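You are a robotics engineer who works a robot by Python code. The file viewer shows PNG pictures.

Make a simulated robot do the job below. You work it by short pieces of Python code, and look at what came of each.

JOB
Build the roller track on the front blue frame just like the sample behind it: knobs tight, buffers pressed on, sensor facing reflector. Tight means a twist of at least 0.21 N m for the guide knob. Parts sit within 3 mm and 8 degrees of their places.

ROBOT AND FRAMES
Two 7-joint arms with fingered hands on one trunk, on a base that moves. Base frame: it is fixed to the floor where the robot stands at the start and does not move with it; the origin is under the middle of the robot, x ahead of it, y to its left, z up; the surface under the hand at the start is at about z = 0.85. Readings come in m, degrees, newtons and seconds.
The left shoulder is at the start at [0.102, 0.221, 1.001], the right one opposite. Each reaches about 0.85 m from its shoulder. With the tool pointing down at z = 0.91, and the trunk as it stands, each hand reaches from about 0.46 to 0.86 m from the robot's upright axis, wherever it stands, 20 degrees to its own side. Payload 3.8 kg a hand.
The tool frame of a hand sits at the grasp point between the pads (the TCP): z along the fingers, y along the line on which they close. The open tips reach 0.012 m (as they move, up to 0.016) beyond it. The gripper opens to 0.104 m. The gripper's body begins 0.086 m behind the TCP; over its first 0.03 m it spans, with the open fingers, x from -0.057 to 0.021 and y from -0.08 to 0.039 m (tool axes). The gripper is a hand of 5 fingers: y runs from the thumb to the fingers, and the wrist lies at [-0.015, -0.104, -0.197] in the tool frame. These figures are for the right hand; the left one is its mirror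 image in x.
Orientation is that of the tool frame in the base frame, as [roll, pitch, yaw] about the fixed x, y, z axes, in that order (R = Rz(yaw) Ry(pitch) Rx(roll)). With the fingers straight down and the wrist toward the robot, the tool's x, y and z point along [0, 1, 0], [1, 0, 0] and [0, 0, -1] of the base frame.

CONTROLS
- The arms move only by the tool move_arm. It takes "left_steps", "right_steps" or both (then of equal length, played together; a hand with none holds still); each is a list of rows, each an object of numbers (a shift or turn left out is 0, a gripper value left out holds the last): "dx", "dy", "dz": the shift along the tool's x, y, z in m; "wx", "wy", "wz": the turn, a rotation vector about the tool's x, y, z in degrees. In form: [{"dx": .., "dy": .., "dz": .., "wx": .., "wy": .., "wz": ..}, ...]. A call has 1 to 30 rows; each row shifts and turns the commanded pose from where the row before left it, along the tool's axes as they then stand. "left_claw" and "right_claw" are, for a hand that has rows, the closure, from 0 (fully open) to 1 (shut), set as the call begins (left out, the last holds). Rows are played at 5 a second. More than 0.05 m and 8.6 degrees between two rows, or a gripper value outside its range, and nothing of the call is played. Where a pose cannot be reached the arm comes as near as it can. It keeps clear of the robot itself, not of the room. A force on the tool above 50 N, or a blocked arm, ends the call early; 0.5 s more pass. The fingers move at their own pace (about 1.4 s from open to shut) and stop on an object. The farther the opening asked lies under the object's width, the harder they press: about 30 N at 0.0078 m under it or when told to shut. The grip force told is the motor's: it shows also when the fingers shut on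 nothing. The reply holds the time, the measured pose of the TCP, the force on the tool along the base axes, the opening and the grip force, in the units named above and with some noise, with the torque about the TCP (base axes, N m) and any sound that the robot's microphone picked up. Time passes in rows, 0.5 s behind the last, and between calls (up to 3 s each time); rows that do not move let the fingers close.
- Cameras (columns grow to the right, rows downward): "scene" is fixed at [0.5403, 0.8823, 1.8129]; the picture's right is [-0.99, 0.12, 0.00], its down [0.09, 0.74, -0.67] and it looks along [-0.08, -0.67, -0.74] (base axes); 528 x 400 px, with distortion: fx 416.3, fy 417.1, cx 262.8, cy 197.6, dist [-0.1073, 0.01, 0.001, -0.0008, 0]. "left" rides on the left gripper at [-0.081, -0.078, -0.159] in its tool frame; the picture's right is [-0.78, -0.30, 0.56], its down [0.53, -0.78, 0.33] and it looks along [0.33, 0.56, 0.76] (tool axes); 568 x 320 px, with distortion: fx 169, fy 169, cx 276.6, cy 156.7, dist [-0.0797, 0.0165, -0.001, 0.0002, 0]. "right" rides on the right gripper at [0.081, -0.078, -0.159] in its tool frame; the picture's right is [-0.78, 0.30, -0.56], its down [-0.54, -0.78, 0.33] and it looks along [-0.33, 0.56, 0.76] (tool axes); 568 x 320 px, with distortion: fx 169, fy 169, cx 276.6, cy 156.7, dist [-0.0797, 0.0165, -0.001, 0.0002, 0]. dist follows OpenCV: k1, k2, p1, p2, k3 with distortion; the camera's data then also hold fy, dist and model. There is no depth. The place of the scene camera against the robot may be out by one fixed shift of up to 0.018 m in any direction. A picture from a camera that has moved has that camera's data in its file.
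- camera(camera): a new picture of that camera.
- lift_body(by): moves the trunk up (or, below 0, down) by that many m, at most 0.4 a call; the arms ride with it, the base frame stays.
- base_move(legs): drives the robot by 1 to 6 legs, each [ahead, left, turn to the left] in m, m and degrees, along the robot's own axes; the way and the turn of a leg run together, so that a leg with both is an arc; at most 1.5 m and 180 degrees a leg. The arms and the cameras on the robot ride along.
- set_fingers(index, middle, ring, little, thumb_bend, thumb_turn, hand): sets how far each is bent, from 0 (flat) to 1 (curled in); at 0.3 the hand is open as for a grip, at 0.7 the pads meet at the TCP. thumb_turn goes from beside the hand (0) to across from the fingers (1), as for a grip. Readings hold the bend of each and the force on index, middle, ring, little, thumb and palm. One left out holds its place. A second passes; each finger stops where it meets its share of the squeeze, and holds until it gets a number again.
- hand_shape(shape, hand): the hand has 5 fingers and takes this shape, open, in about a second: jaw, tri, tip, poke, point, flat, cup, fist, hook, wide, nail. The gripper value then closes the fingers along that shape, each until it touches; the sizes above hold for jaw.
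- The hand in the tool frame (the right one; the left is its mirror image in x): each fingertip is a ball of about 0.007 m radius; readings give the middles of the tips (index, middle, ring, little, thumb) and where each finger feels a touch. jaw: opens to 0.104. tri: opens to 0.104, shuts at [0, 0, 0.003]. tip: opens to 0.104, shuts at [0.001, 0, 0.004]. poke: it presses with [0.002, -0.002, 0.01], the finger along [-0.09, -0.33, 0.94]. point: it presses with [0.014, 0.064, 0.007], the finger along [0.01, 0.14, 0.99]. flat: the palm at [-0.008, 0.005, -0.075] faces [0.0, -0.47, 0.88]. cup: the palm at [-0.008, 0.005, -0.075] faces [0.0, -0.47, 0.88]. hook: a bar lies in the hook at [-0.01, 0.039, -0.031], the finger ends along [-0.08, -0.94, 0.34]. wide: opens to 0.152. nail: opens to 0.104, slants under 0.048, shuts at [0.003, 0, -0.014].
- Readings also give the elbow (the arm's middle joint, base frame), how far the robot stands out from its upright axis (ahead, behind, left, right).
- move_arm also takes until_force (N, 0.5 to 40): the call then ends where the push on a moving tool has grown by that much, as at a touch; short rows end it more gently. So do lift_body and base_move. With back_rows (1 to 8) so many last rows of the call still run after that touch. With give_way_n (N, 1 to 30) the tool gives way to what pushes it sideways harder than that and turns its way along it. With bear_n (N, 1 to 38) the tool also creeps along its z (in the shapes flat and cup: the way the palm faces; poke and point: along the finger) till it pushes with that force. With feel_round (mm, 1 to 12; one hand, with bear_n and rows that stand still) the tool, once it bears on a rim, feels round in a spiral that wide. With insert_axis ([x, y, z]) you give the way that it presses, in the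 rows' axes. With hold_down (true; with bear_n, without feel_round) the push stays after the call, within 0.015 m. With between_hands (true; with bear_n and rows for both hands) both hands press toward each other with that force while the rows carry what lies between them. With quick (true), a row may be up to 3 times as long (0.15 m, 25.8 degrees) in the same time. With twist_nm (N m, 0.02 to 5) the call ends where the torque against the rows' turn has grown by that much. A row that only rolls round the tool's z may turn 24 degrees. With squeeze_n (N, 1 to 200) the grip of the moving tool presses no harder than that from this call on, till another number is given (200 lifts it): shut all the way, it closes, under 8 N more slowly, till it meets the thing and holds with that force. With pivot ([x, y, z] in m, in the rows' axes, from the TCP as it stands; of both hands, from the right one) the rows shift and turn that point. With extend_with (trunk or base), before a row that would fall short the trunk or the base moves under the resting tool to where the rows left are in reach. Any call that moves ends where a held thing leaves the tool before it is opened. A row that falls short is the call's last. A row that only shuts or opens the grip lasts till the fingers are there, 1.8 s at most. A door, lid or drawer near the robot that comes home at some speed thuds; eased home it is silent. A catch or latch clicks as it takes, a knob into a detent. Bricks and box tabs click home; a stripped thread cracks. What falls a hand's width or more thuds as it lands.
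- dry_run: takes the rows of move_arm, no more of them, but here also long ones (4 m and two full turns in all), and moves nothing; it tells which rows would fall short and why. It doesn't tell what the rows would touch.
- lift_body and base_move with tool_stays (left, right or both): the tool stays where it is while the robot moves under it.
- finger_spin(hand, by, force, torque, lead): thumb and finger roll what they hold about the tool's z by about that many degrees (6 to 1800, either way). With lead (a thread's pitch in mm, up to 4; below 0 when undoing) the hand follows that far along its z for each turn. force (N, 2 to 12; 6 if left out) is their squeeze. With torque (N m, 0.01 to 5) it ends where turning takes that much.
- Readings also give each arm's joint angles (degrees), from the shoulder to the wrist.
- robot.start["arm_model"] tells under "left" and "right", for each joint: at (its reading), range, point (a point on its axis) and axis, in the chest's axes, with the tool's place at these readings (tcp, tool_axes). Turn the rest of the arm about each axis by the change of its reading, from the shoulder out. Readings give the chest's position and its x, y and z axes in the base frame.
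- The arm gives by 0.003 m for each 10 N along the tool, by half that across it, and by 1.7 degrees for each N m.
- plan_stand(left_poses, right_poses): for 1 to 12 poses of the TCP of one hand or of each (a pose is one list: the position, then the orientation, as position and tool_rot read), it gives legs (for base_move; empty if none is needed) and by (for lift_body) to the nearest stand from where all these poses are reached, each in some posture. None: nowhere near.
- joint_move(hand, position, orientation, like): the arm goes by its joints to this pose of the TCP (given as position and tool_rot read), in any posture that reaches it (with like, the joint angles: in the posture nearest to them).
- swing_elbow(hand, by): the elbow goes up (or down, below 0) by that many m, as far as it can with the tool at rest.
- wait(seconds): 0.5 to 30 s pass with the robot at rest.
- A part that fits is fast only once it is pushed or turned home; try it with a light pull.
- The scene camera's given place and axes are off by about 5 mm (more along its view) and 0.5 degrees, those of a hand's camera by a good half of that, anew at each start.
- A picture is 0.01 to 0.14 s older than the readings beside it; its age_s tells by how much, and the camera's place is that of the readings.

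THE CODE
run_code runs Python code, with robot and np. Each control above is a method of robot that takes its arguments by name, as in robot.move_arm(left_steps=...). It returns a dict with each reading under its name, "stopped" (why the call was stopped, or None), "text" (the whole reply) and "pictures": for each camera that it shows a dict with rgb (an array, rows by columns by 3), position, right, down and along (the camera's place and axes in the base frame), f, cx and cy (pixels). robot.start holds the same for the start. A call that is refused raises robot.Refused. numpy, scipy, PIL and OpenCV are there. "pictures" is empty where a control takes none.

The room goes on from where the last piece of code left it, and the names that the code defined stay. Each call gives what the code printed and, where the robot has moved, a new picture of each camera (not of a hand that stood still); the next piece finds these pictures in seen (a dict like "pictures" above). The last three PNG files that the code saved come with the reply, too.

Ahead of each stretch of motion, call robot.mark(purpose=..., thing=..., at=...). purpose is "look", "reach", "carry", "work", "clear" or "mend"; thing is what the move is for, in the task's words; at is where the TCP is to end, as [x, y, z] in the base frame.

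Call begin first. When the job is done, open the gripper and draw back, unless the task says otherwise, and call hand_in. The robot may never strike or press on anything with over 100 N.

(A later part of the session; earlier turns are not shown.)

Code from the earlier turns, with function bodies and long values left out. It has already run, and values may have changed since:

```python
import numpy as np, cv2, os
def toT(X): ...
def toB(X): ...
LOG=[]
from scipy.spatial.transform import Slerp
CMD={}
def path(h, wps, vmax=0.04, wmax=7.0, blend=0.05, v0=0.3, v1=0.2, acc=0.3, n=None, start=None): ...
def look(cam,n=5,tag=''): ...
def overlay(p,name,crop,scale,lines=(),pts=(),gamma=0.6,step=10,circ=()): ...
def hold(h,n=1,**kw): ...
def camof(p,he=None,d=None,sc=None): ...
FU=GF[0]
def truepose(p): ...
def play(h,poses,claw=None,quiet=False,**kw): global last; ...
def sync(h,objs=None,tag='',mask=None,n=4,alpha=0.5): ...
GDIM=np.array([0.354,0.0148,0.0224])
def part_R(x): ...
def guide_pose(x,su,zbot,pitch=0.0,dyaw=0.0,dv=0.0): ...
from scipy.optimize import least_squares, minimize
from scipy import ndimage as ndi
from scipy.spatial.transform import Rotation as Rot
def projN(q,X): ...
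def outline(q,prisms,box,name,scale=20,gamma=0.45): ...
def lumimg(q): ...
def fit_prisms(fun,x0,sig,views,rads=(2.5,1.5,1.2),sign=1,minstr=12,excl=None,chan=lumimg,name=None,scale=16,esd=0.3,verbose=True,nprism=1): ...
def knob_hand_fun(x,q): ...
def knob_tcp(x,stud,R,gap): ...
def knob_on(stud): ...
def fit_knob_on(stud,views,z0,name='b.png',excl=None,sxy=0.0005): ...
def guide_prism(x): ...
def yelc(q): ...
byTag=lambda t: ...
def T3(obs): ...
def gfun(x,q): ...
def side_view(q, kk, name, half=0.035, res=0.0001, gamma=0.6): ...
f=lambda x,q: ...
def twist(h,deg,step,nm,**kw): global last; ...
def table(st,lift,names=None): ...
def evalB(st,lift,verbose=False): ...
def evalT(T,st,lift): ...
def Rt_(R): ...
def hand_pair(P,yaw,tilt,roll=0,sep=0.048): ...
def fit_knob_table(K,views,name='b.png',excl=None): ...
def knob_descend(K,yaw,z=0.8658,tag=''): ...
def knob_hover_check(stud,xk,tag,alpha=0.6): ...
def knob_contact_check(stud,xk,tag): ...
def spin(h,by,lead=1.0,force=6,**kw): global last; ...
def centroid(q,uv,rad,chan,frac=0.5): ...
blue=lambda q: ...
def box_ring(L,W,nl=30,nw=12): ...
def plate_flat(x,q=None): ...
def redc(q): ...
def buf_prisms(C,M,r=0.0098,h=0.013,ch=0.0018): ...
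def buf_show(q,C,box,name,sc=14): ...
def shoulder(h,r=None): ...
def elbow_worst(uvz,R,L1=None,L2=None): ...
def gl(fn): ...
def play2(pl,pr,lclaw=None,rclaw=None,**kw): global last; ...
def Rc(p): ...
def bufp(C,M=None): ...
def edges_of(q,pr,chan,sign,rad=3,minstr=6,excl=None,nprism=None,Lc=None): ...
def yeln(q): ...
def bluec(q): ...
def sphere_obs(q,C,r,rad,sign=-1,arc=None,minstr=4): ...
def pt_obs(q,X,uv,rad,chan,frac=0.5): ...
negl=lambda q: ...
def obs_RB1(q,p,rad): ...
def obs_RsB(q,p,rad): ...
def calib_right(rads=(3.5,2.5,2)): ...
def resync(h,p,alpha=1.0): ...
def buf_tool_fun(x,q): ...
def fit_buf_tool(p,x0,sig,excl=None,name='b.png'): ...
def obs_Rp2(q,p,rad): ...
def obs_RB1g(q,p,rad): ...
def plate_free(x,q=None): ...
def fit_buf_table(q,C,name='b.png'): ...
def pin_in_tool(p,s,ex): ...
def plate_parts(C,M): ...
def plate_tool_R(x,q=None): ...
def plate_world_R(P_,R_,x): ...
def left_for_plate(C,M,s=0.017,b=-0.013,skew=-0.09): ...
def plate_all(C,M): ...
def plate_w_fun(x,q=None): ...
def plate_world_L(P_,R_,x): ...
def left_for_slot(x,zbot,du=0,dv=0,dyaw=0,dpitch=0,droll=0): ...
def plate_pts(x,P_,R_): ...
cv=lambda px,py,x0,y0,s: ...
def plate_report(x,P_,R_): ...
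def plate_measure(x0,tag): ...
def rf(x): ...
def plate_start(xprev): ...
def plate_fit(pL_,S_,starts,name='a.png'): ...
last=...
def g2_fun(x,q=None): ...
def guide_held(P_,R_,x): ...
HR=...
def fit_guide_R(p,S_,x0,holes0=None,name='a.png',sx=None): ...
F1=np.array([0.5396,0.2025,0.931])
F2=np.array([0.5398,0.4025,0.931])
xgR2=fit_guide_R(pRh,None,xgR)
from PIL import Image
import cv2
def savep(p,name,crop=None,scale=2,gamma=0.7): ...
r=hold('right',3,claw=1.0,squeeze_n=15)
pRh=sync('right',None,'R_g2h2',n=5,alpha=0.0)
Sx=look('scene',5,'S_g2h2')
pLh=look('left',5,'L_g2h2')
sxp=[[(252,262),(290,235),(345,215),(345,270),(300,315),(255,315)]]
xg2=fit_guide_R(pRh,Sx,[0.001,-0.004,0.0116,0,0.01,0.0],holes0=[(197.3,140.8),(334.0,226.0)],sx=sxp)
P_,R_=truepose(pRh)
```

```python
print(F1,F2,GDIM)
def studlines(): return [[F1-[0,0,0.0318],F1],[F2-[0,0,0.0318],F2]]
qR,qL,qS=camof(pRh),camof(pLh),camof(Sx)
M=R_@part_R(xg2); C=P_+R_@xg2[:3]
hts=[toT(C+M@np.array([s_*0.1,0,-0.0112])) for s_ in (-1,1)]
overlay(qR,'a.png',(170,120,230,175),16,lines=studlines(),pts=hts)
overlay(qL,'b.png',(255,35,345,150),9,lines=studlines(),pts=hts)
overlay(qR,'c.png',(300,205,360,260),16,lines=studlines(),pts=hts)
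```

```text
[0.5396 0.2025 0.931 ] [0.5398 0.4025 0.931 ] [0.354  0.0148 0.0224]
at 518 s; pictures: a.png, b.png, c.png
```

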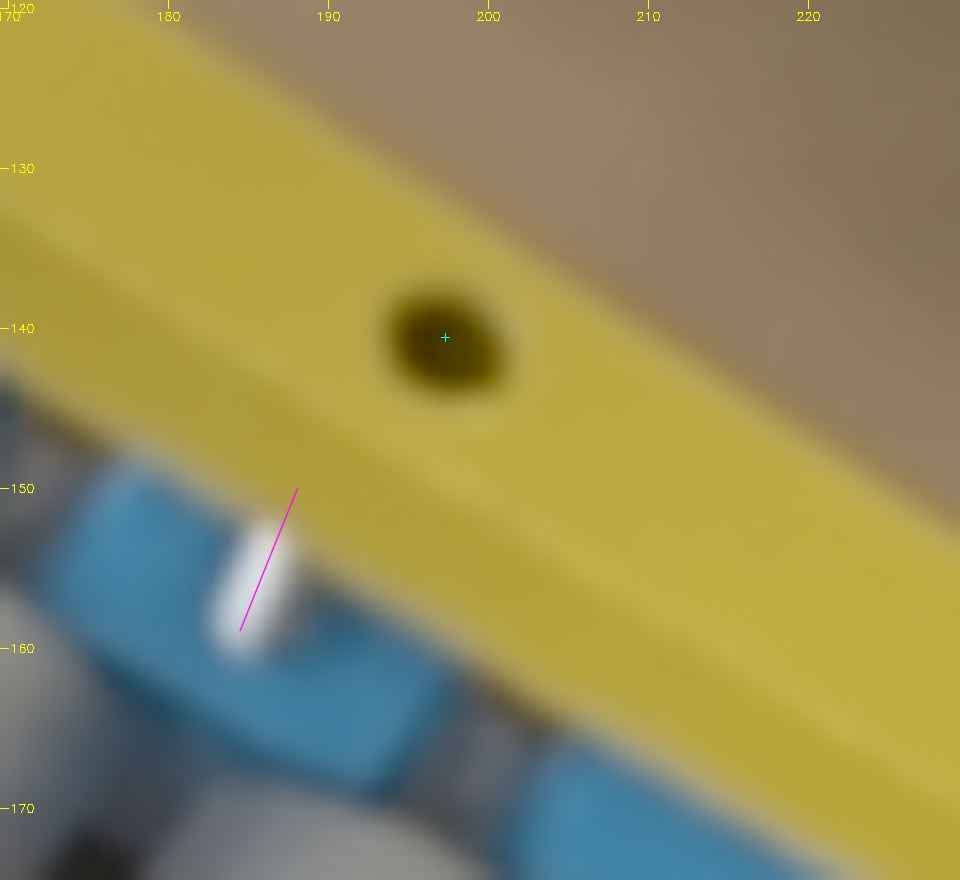

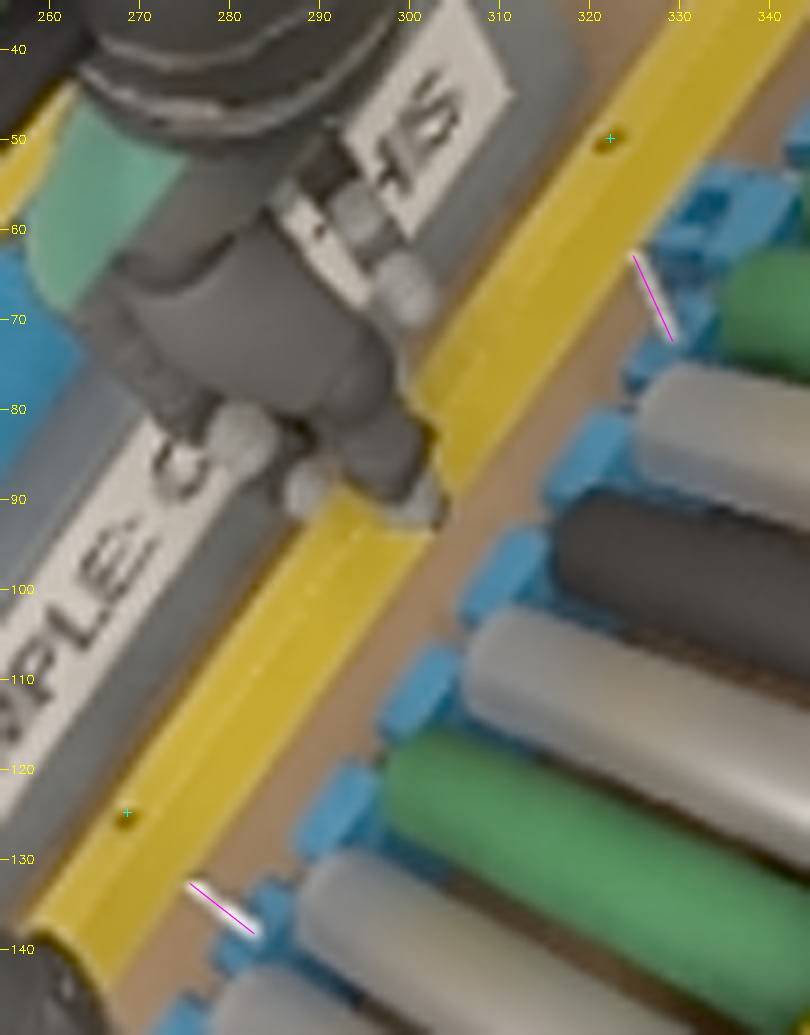

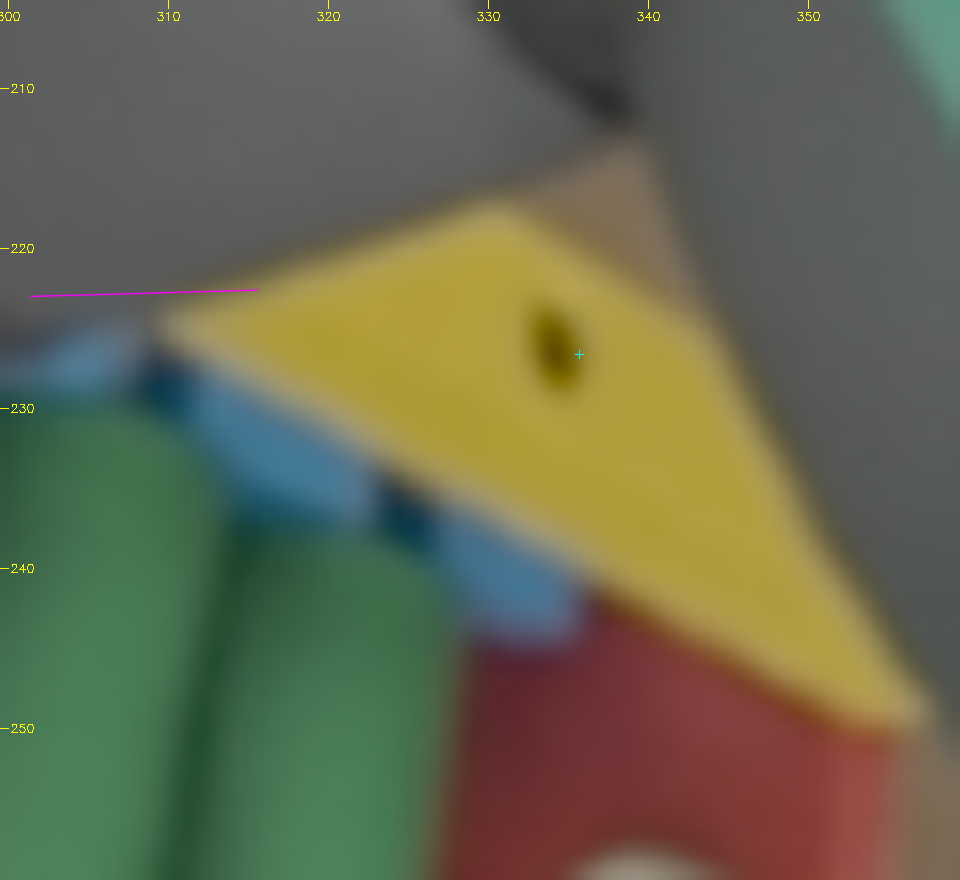

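```python
yel=lambda q:(q['f32'][...,0]+q['f32'][...,1])/2-q['f32'][...,2]
def fit_guide3(pR,pL,pS,x0,hR=None,hL=None,hS=None,exL=None,exS=None,wS=0.5,draw=True):
    P_,R_=truepose(pR); x=np.array(x0,float); x0=x.copy()
    qR=camof(pR); qL=camof(pL) if pL is not None else None; qS=camof(pS) if pS is not None else None
    hp=lambda x: P_+(np.array(x[:3])+np.array([[s_*0.1,0,-0.0112] for s_ in (1,-1)])@part_R(x).T)@R_.T
    H=[]
    for qq,h0,rads,w in ((qR,hR,(5,3),(0.25,0.3)),(qL,hL,(3,3),(0.4,0.4)),(qS,hS,(2,None),(0.4,0.4))):
        if qq is None: continue
        hh=projN(qq,hp(x)) if h0 is None else h0
        for k in (0,1):
            if rads[k] is None or hh[k] is None: continue
            H.append((qq,k,centroid(qq,hh[k],rads[k],negl,0.55),w[k]))
    sig=np.array([.004,.004,.003,.05,.05,.08])
    def rh(x): 
        X=hp(x); return np.concatenate([(projN(qq,X[k:k+1])[0]-e)/w for qq,k,e,w in H])
    s=least_squares(lambda x:np.r_[(x-x0)/sig,rh(x)],x,x_scale=[1e-3]*3+[1e-2]*3); x=s.x
    print('holes only x',x.round(4),'res px',[(projN(qq,hp(x)[k:k+1])[0]-e).round(2).tolist() for qq,k,e,w in H])
    for rad in (3,2):
        O=[]
        for qq,ex,w in ((qR,HR,0.9),(qL,exL,1.2),(qS,exS,1.2)):
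            if qq is None: continue
            o=edges_of(qq,guide_held(P_,R_,x),yel,-1,rad,6,excl=ex)
            M=R_@part_R(x); C=P_+R_@x[:3]
            if o: O.append((qq,np.array([M.T@(a[0]-C) for a in o]),np.array([a[1] for a in o]),np.array([a[2] for a in o]),w))
        def rf(z):
            x=z[:6]; M=R_@part_R(x); C=P_+R_@x[:3]; out=[(x-x0)/sig,z[6:]/0.5,rh(x)]
            for k,(qq,Xl,e,n,w) in enumerate(O): out.append((np.sum((projN(qq,C+Xl@M.T)-e)*n,1)+z[6+k])/w)
            return np.concatenate(out)
        s=least_squares(rf,np.r_[x,0,0,0],loss='soft_l1',x_scale=[1e-3]*3+[1e-2]*3+[0.3]*3); x=s.x[:6]
    print('x',x.round(4),'grow',s.x[6:].round(2),'holes res',[(projN(qq,hp(x)[k:k+1])[0]-e).round(2).tolist() for qq,k,e,w in H],[len(o[1]) for o in O])
    M=R_@part_R(x); C=P_+R_@x[:3]
    hb=np.array([toT(C+M@np.array([s_*0.1,0,0.0112])) for s_ in (-1,1)])
    print(' hole bottoms - stud tops mm',((hb-[F1,F2])*1000).round(1).tolist(),'roll',round(float(np.degrees(-toT(M[:,2])[0])),2))
    if draw:
        outline(qR,guide_held(P_,R_,x),(80,60,380,270),'a.png',4,0.6)
        if qS is not None: outline(qS,guide_held(P_,R_,x),(230,220,340,400),'b.png',5,0.6)
        if qL is not None: outline(qL,guide_held(P_,R_,x),(230,5,380,170),'c.png',6,0.6)
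    return x
exL=[[(255,60),(300,55),(308,95),(280,105),(255,90)],[(235,135),(262,136),(272,165),(235,170)]]
xg2=fit_guide3(pRh,pLh,Sx,xg2,hR=[(197.3,141),(334.2,226.3)],hL=[(268.5,125.5),(322.2,50.2)],hS=[(296.6,342.8),None],exL=exL,exS=sxp)
```

```text
holes only x [-0.002  -0.0032  0.0109  0.0159  0.0011  0.0127] res px [[-0.21, -0.09], [0.2, -0.04], [0.55, -0.57], [0.2, 0.44], [-0.57, -0.36]]
x [-0.002  -0.0034  0.0092  0.017  -0.0036  0.0143] grow [0.01 0.04 0.1 ] holes res [[0.01, -0.57], [1.49, 0.19], [0.23, -0.83], [-0.05, -0.34], [-0.52, -0.6]] [85, 91, 75]
 hole bottoms - stud tops mm [[-5.4, -4.6, 12.0], [0.3, -4.7, 8.2]] roll 1.67
at 518 s; pictures: a.png, b.png, c.png
```

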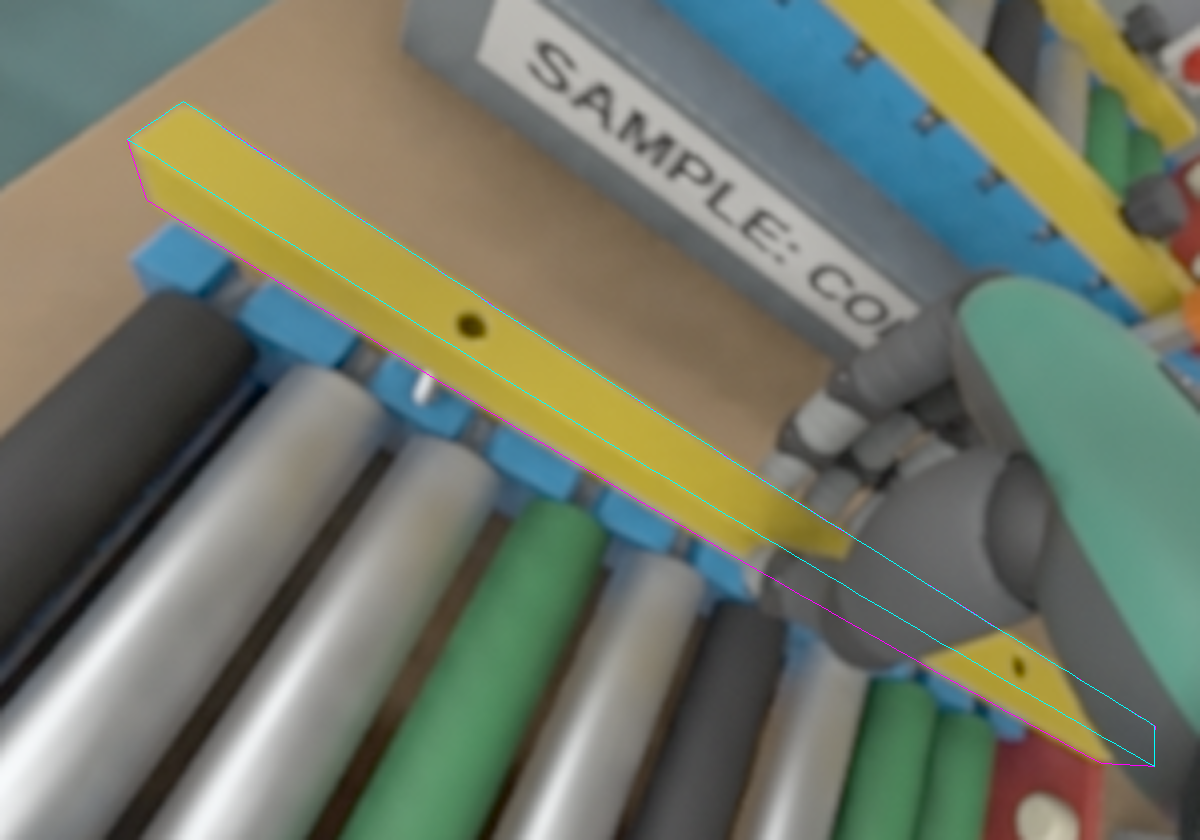

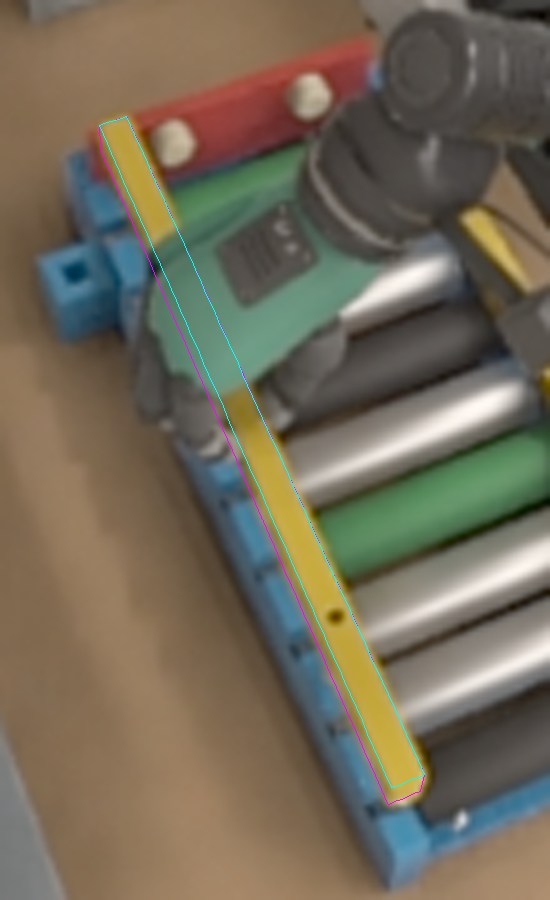

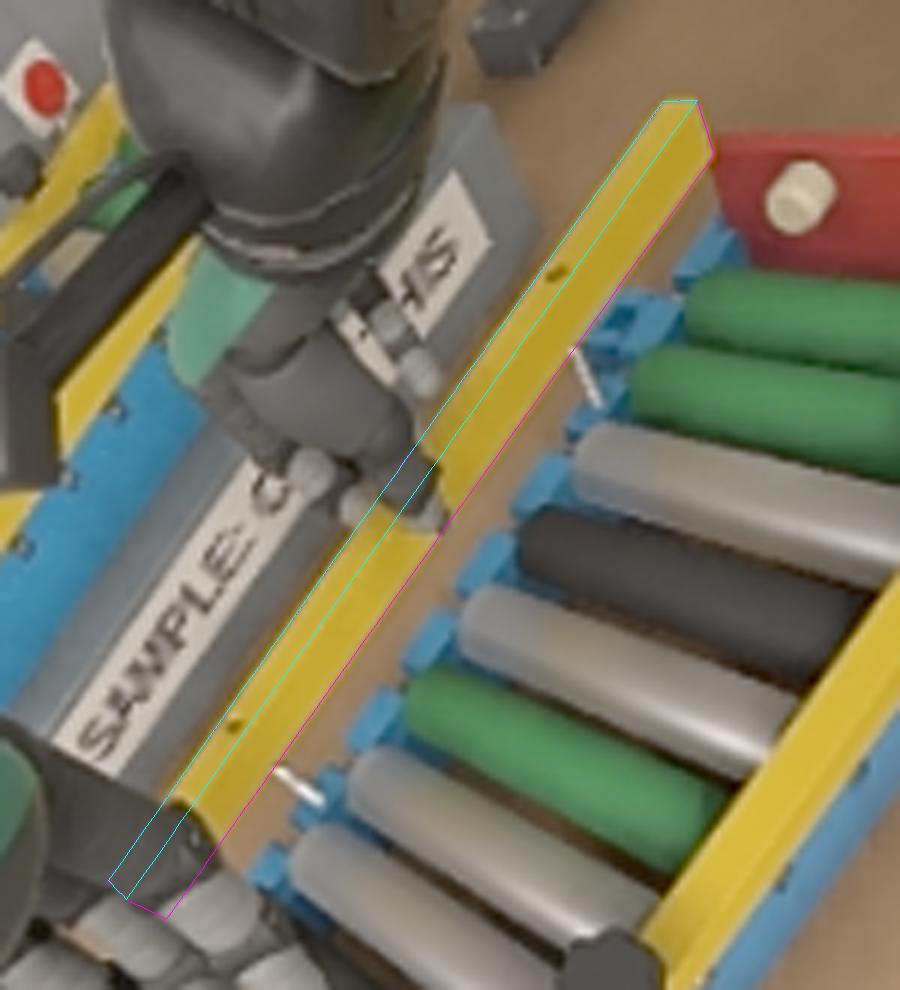

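```python
resync('right',pRh,0.5)
Pt,Rt=guide_pose(xg2,FU+0.083,0.9352,dv=-0.0004)
print(toT(Pt))
ps=path('right',[(toT(Pt),Rt)],vmax=0.003,wmax=0.8,v0=0.6,v1=0.4)
r=play('right',ps+[ps[-1]])
print(r['right_touch'])
pRh=sync('right',None,'R_g2h3',n=5,alpha=0.0); Sx=look('scene',5,'S_g2h3'); pLh=look('left',5,'L_g2h3')
xg3=fit_guide3(pRh,pLh,Sx,xg2,exL=exL,exS=sxp)
```

```text
resync mm [ 0.1 -1.1 -1.3] deg [-0.18  0.12  0.36]
[0.5429 0.3045 0.9557]
t 519.6 stopped: None
right uvz [0.5404 0.3035 0.9558] F [-0.7 -0.8 -1. ] T [-0.01 -0.02 -0.01] w 0.0079 gf 15.2 ff [8.2, 2.2, 2.4, 0.0, 12.9, 0.0] q [132.8, -14.2, -91.6, 66.0, -103.0, 95.2, -87.5] elb [ 0.44  -0.04   1.121]
 rows 6 err mm [-2.5 -1.1  0.1] deg [-0.1   0.18 -0.05]
right_touch: [[0.0057, 0.0046, 0.0035], [-0.0115, 0.0043, 0.0041], [-0.027, 0.0026, -0.0001], -, [-0.0009, -0.0123, 0.0031]]
[[0.0057, 0.0046, 0.0035], [-0.0115, 0.0043, 0.0041], [-0.027, 0.0026, -0.0001], None, [-0.0009, -0.0123, 0.0031]]
 true-cmd mm [-1.8 -0.9  0.1] deg [-0.15  0.17 -0.06]
holes only x [-0.0018 -0.0028  0.0114  0.0182 -0.0002  0.0269] res px [[-0.11, -0.03], [0.16, 0.03], [0.18, -0.1], [-0.09, 0.47], [-0.46, -0.41]]
x [-0.0018 -0.003   0.01    0.0087 -0.0025  0.0301] grow [0.07 0.05 0.14] holes res [[0.09, -0.53], [1.02, 0.46], [-0.12, -0.32], [-0.12, -0.04], [-0.42, -0.61]] [89, 93, 74]
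 hole bottoms - stud tops mm [[-3.0, -0.7, 3.7], [0.5, -0.8, 3.4]] roll -0.31
at 520 s; pictures: scene, right, a.png, b.png, c.png
```

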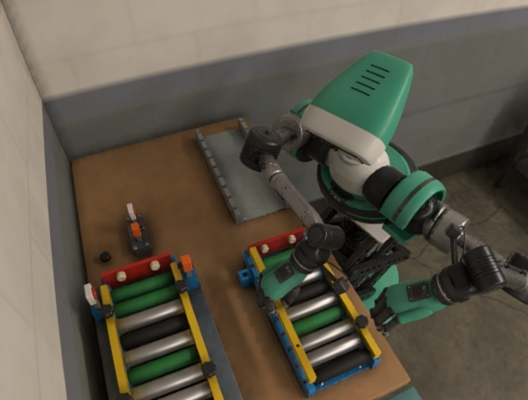

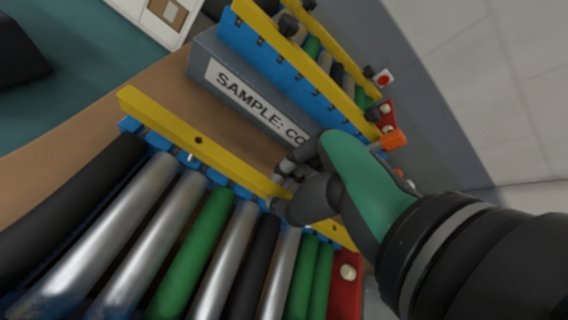

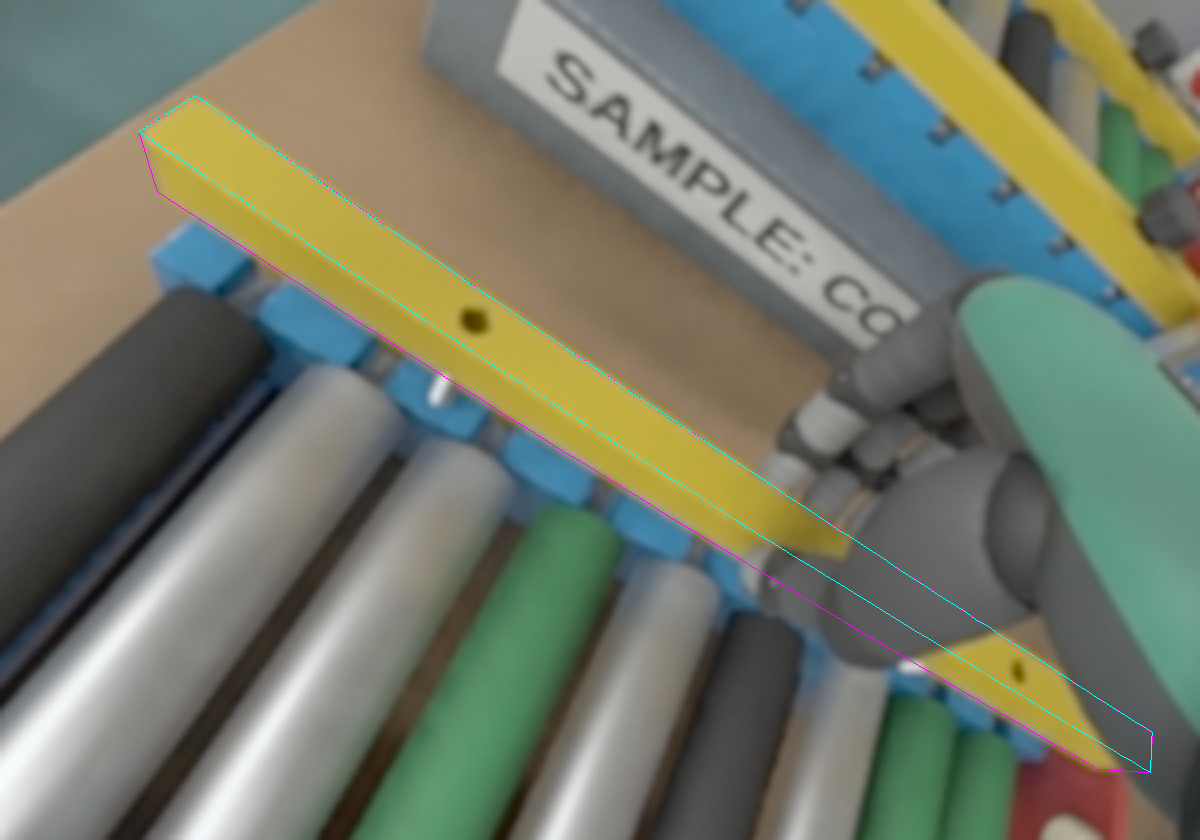

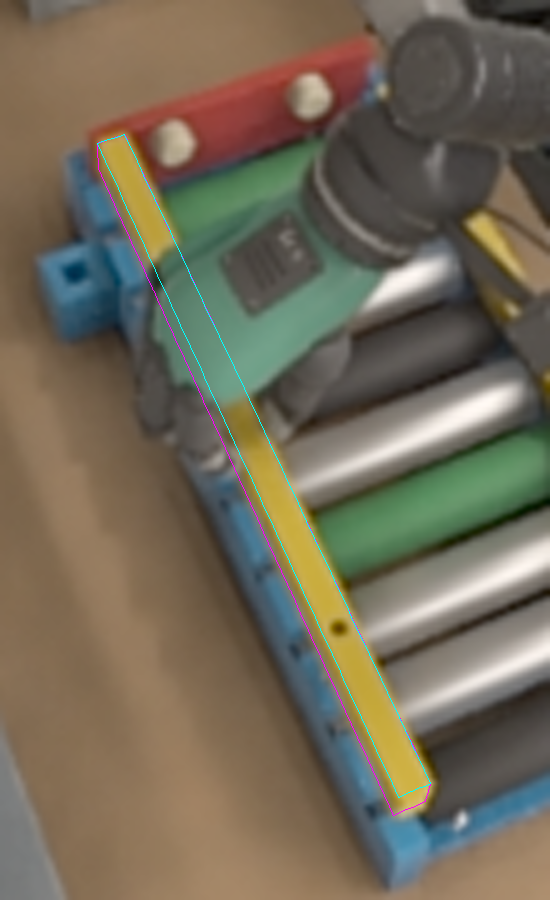

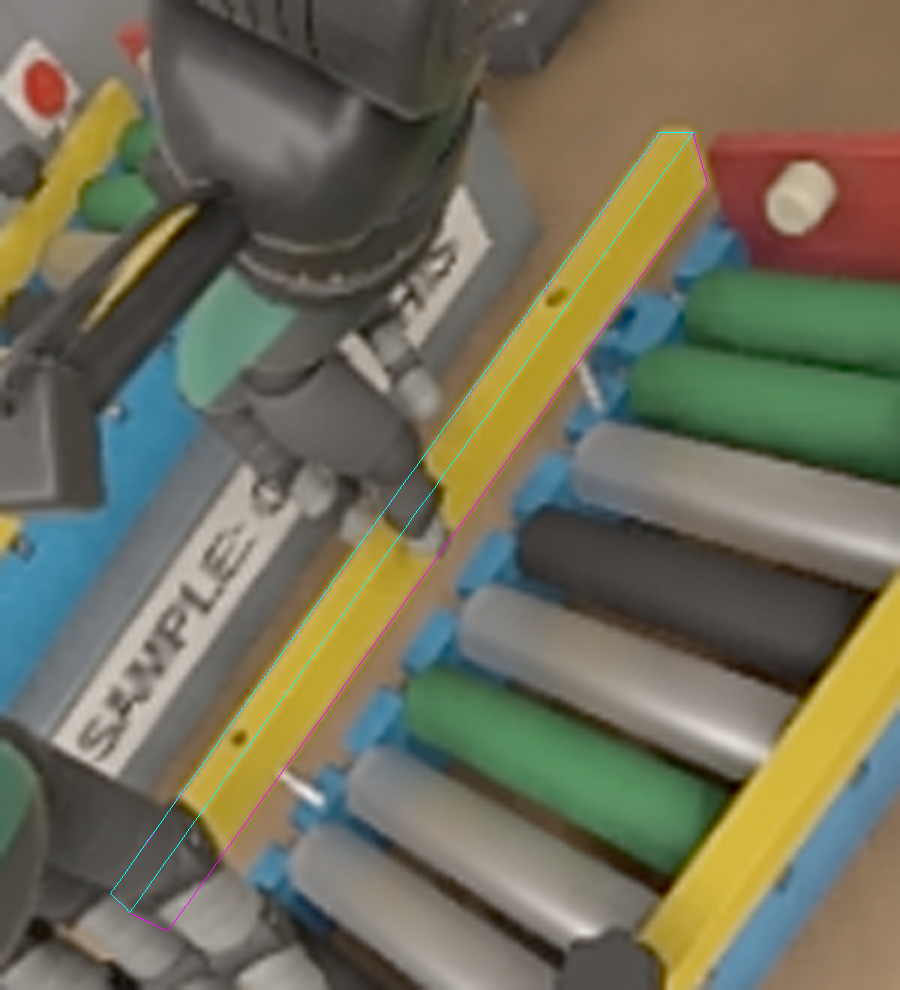

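```python
pRh=sync('right',None,'R_g2h4',n=5,alpha=0.0); Sx=look('scene',5,'S_g2h4'); pLh=look('left',5,'L_g2h4')
xg4=fit_guide3(pRh,pLh,Sx,xg3,exL=exL,exS=sxp,draw=False)
```

```text
true-cmd mm [-1.8 -0.9  0.1] deg [-0.15  0.17 -0.06]
holes only x [-0.0018 -0.0029  0.0114  0.0088 -0.0033  0.0311] res px [[-0.09, -0.05], [0.15, -0.02], [0.21, -0.06], [0.1, 0.38], [-0.36, -0.33]]
x [-0.0019 -0.003   0.01   -0.0019 -0.0029  0.0305] grow [0.13 0.04 0.09] holes res [[0.08, -0.42], [0.97, 0.1], [-0.08, -0.34], [-0.03, -0.11], [-0.2, -0.68]] [89, 93, 74]
 hole bottoms - stud tops mm [[-2.9, -0.8, 3.7], [0.6, -0.8, 3.5]] roll -0.92
at 520 s; pictures: none, as the robot has not moved
```

```python
def nudge(h,d,w=(0,0,0),n=2,pivot=None,**kw):
    P0,R0=CMD[h]; W=Rot.from_rotvec(toB(np.radians(w))).as_matrix(); piv=P0 if pivot is None else toB(pivot)
    P1=piv+W@(P0-piv)+toB(np.array(d)/1000.); R1=W@R0
    sl=Slerp([0,1],Rot.from_matrix(np.array([R0,R1])))
    ps=[(P0+(P1-P0)*t,sl([t]).as_matrix()[0]) for t in np.arange(1,n+1)/n]
    return play(h,ps+[ps[-1]],**kw)
print(toB([1,0,0]),toB([0,0,0]))
r=nudge('right',(1.15,0.6,-1.0),(0,0,1.0))
pRh=sync('right',None,'R_g2h5',n=5,alpha=0.0); Sx=look('scene',5,'S_g2h5'); pLh=look('left',5,'L_g2h5')
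xg5=fit_guide3(pRh,pLh,Sx,xg4,exL=exL,exS=sxp,draw=False)
```

```text
[0.9646 0.2639 0.    ] [0. 0. 0.]
t 520.6 stopped: None
right uvz [0.542  0.3056 0.9532] F [ 0.1 -0.1 -1.5] T [0.01 0.04 0.02] w 0.0079 gf 15.3 ff [8.8, 1.6, 2.4, 0.0, 12.8, 0.1] q [132.5, -14.0, -91.7, 66.2, -103.1, 94.5, -88.3] elb [ 0.443 -0.04   1.124]
 rows 3 err mm [-2.1  0.5 -1.5] deg [-0.11  0.38 -0.15]
right_touch: [[0.0062, 0.0051, 0.0033], [-0.011, 0.0037, 0.0032], [-0.0274, 0.002, -0.0013], -, [-0.0009, -0.0118, 0.0034]]
 true-cmd mm [-1.9 -0.2 -1.8] deg [-0.14  0.29 -0.17]
holes only x [-0.0023 -0.0033  0.0098 -0.0025  0.0111  0.0306] res px [[0.41, 0.04], [-0.05, 0.02], [-0.62, 1.64], [-0.08, -0.13], [1.09, 0.14]]
x [-0.0037 -0.0019  0.0102 -0.0245  0.0279  0.0375] grow [ 0.37  0.15 -0.12] holes res [[3.18, -0.94], [-0.56, 0.09], [-1.04, 0.51], [0.43, 0.05], [0.06, -0.42]] [35, 90, 32]
 hole bottoms - stud tops mm [[0.5, -0.9, -2.6], [2.1, -1.0, 3.4]] roll -2.07
at 521 s; pictures: scene
```

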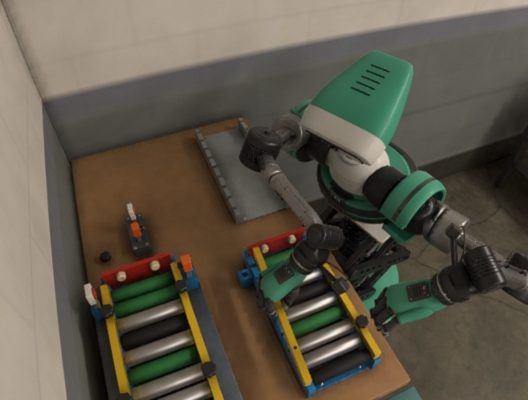

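```python
pRh2=sync('right',None,'R_g2h6',n=5,alpha=0.0); Sx2=look('scene',5,'S_g2h6'); pLh2=look('left',5,'L_g2h6')
print(np.abs(pRh2['f32']-pRh['f32']).mean())
P_,R_=truepose(pRh2)
outline(camof(pRh2),guide_held(P_,R_,xg4),(80,60,380,270),'a.png',4,0.6)
outline(camof(Sx2),guide_held(P_,R_,xg4),(230,220,340,400),'b.png',5,0.6)
outline(camof(pLh2),guide_held(P_,R_,xg4),(230,5,380,170),'c.png',6,0.6);
```

```text
true-cmd mm [-1.9 -0.2 -1.8] deg [-0.14  0.29 -0.17]
1.1125451
at 521 s; pictures: a.png, b.png, c.png
```

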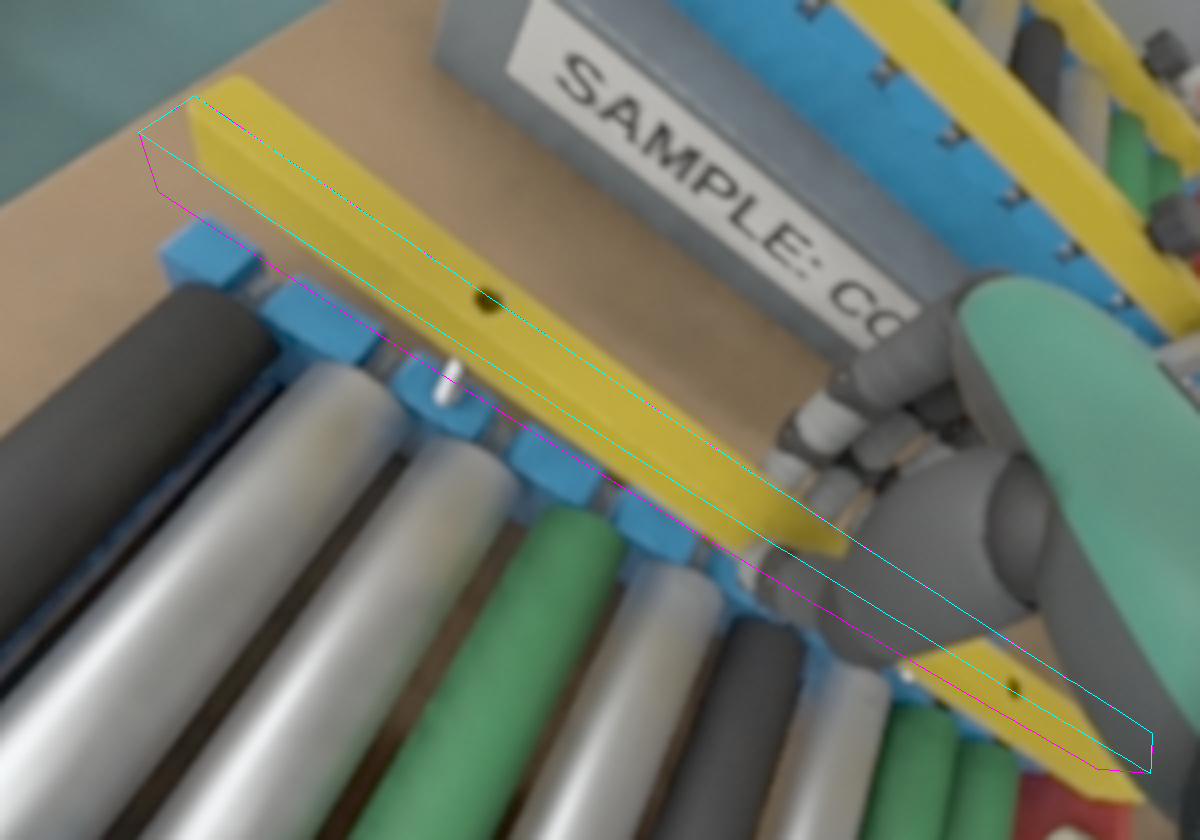

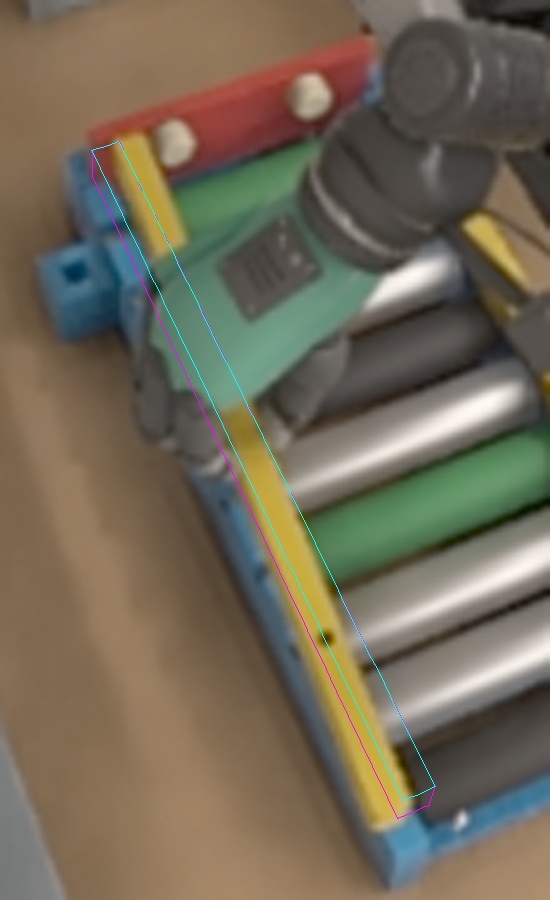

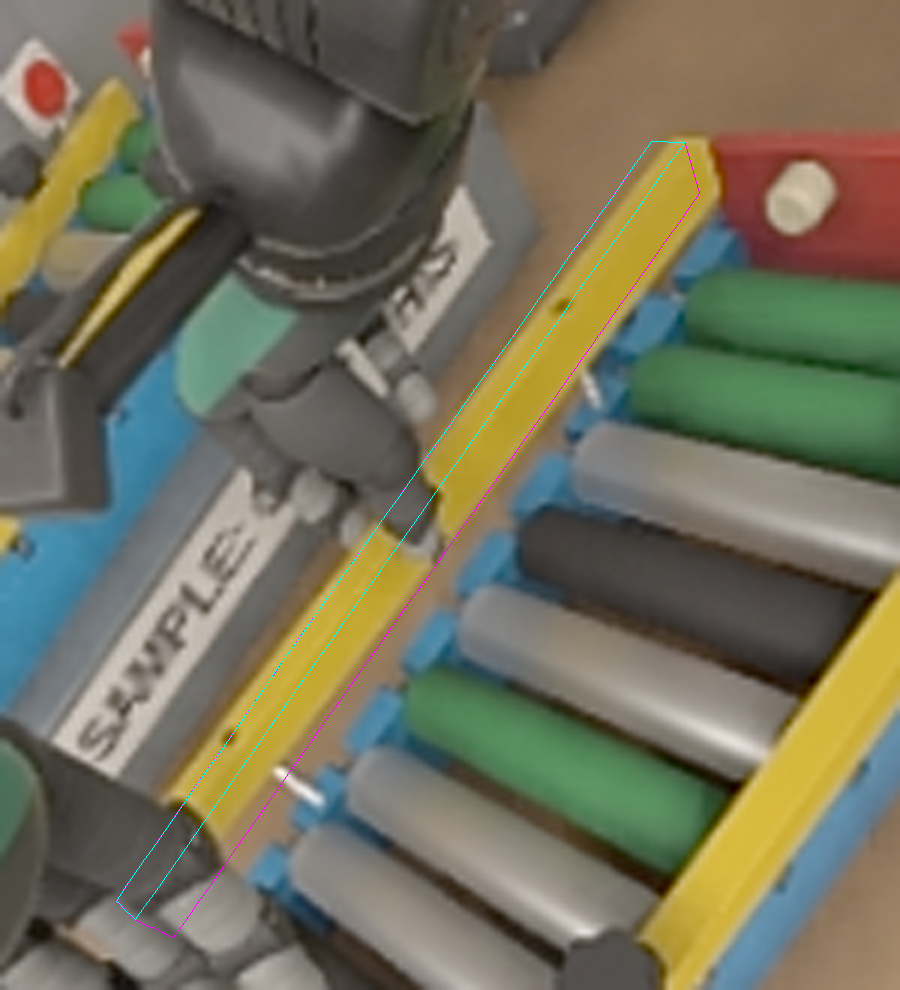

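```python
xg6=fit_guide3(pRh2,pLh2,Sx2,[-0.002,-0.002,0.010,0,-0.003,0.09],hR=[(201.7,134.5),(333.0,231.5)],hL=[(267.8,127.5),(323.0,55.3)],hS=[(294.6,347.0),None],exL=exL,exS=sxp)
for r_ in LOG[-6:]:
    print(r_['clock'],r_['right_bend'],r_['right_finger forces'],[t[1] for t in r_['right_fingertips']],r_['right_grasp_force'])
```

```text
holes only x [-0.0013 -0.0025  0.0109 -0.0011 -0.0016  0.0929] res px [[-0.02, -0.11], [0.29, -0.03], [0.52, 0.14], [0.14, 0.83], [-0.11, -0.32]]
x [-0.0011 -0.0032  0.0089  0.0259 -0.0087  0.0967] grow [0.07 0.05 0.01] holes res [[0.06, -0.75], [1.79, 0.4], [0.17, -0.02], [-0.12, -0.01], [-0.06, -0.44]] [92, 91, 74]
 hole bottoms - stud tops mm [[-7.5, 1.4, 2.4], [6.1, 0.9, 0.9]] roll 0.81
510.4 [0.68, 0.67, 0.67, 0.7, 0.63, 1.0] [8.4, 3.7, 1.5, 0.0, 13.9, 0.0] [0.0102, 0.0106, 0.0127, 0.0079, -0.0161] 22.7
512.3 [0.68, 0.68, 0.68, 0.71, 0.63, 1.0] [12.8, 6.3, 1.8, 0.0, 20.9, 0.1] [0.0093, 0.0096, 0.0112, 0.0066, -0.0148] 22.2
517.2 [0.67, 0.69, 0.7, 0.71, 0.63, 1.0] [13.2, 5.3, 2.0, 0.0, 20.4, 0.0] [0.0109, 0.0093, 0.007, 0.0066, -0.0146] 21.9
518.2 [0.69, 0.68, 0.69, 0.71, 0.63, 1.0] [8.7, 2.6, 3.0, 0.1, 14.5, 0.0] [0.0096, 0.0086, 0.0093, 0.0066, -0.017] 15.1
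519.6 [0.69, 0.69, 0.7, 0.71, 0.63, 1.0] [8.2, 2.2, 2.4, 0.0, 12.9, 0.0] [0.0096, 0.0088, 0.0081, 0.0066, -0.0171] 15.2
520.6 [0.68, 0.69, 0.7, 0.71, 0.63, 1.0] [8.8, 1.6, 2.4, 0.0, 12.8, 0.1] [0.01, 0.0088, 0.0071, 0.0066, -0.0176] 15.3
at 521 s; pictures: a.png, b.png, c.png
```

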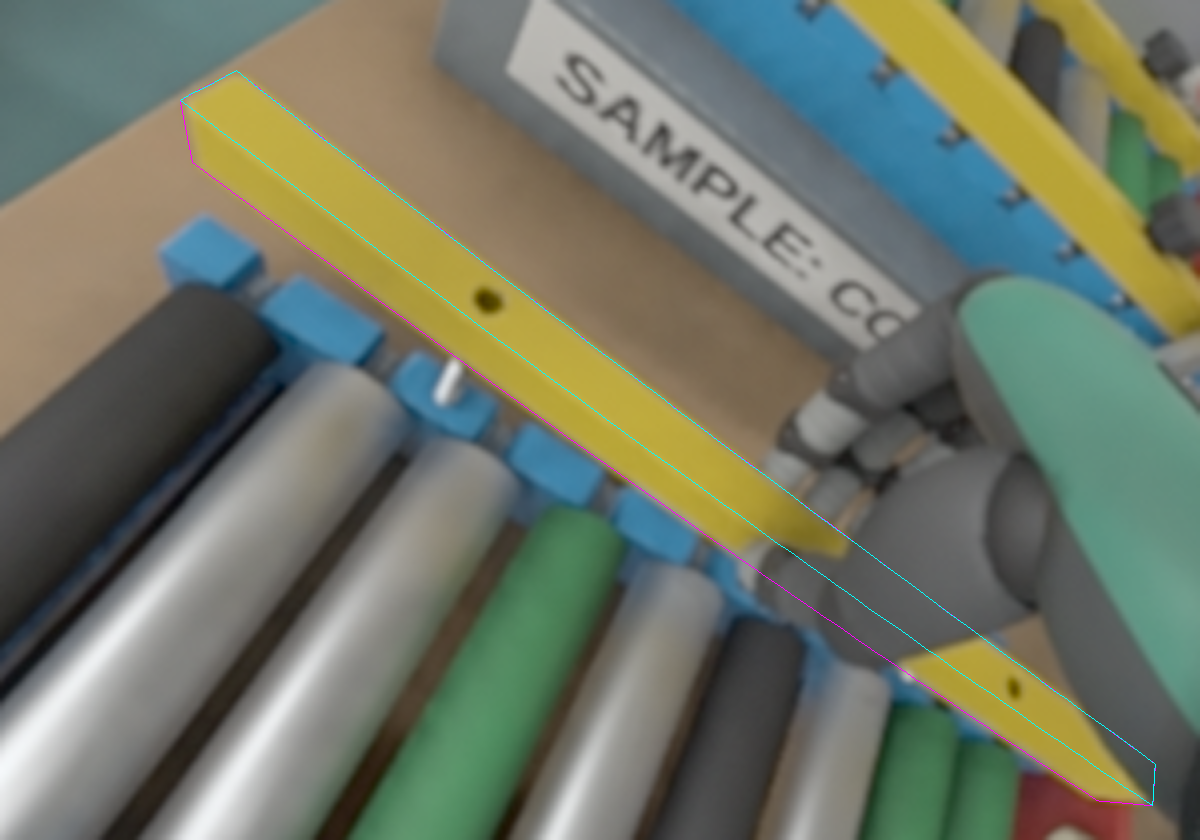

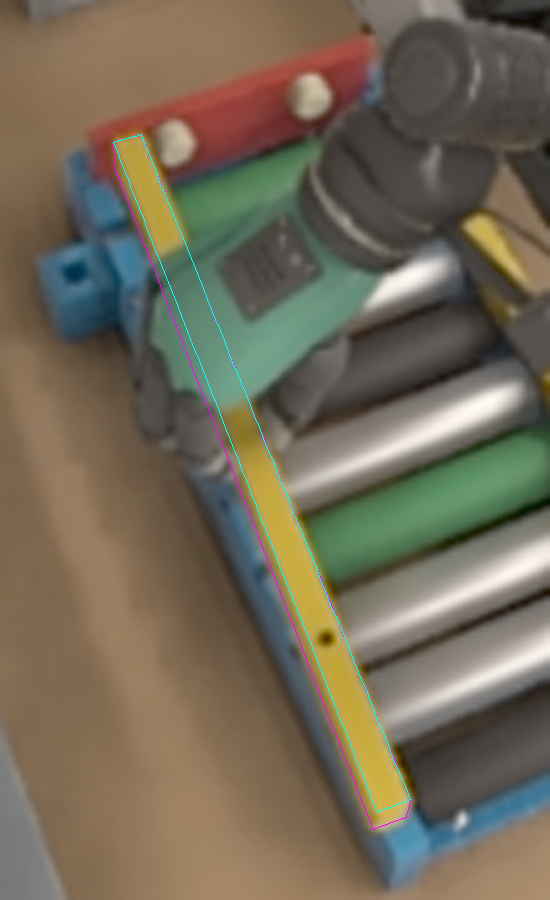

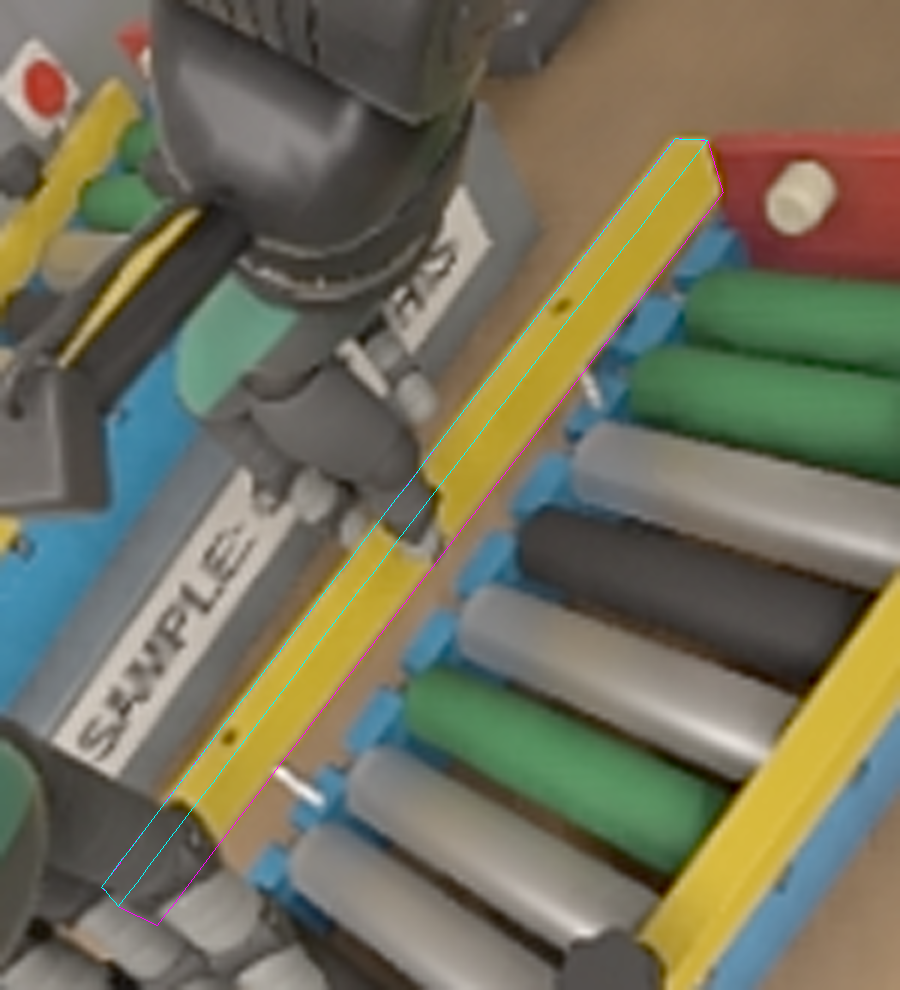

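```python
r=nudge('right',(0.6,-0.9,2.0),(0,0,3.9),n=4)
print(r['right_bend'],[t[1] for t in r['right_fingertips']])
pRh=sync('right',None,'R_g2h7',n=5,alpha=0.0); Sx=look('scene',5,'S_g2h7'); pLh=look('left',5,'L_g2h7')
def find_holes_R(p):
    q=camof(p); L=negl(q); out=[]
    for (x0,y0,x1,y1) in ((190,122,215,148),(329,218,338,242)):
        sub=ndi.gaussian_filter(L,1.0)[y0:y1,x0:x1]-ndi.gaussian_filter(L,4.0)[y0:y1,x0:x1]
        iy,ix=np.unravel_index(np.argmax(sub),sub.shape); out.append((x0+ix,y0+iy))
    return out
hR=find_holes_R(pRh); print(hR)
sk=0.096+(134.5-hR[0][1])*0.0115
xg7=fit_guide3(pRh,pLh,Sx,[-0.0012,-0.003,0.0095,0.0,-0.005,sk],hR=hR,exL=exL,exS=sxp)
```

```text
t 521.6 stopped: None
right uvz [0.5426 0.303  0.957 ] F [ 1.   0.1 -0.8] T [-0.01  0.02  0.02] w 0.0083 gf 15.1 ff [8.9, 1.4, 3.1, 0.0, 13.4, 0.0] q [132.5, -12.2, -91.2, 68.4, -103.4, 92.6, -91.1] elb [ 0.445 -0.05   1.126]
 rows 5 err mm [-2.1 -1.3  0.3] deg [-0.14  0.37 -0.15]
right_touch: [[0.0058, 0.0051, 0.0043], [-0.0112, 0.0027, 0.0029], [-0.027, 0.0021, -0.0009], -, [-0.0015, -0.0125, 0.003]]
[0.68, 0.69, 0.7, 0.71, 0.63, 1.0] [0.01, 0.0087, 0.0075, 0.0066, -0.0176]
 true-cmd mm [-1.6 -0.8 -0.4] deg [-0.14  0.28 -0.12]
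[(np.int64(201), np.int64(135)), (np.int64(334), np.int64(232))]
holes only x [-0.0012 -0.0025  0.0112  0.0016 -0.0217  0.1034] res px [[-0.15, -0.04], [0.12, -0.01], [0.24, -0.54], [0.09, 0.29], [-0.36, -0.09]]
x [-0.001  -0.0028  0.0098  0.0161 -0.027   0.1066] grow [0.11 0.04 0.02] holes res [[-0.13, -0.62], [1.13, 0.24], [-0.05, -0.62], [-0.14, -0.28], [-0.33, -0.11]] [93, 92, 78]
 hole bottoms - stud tops mm [[-0.2, -0.5, 6.7], [1.6, -0.6, 1.8]] roll 0.18
at 522 s; pictures: scene, right, a.png, b.png, c.png
```

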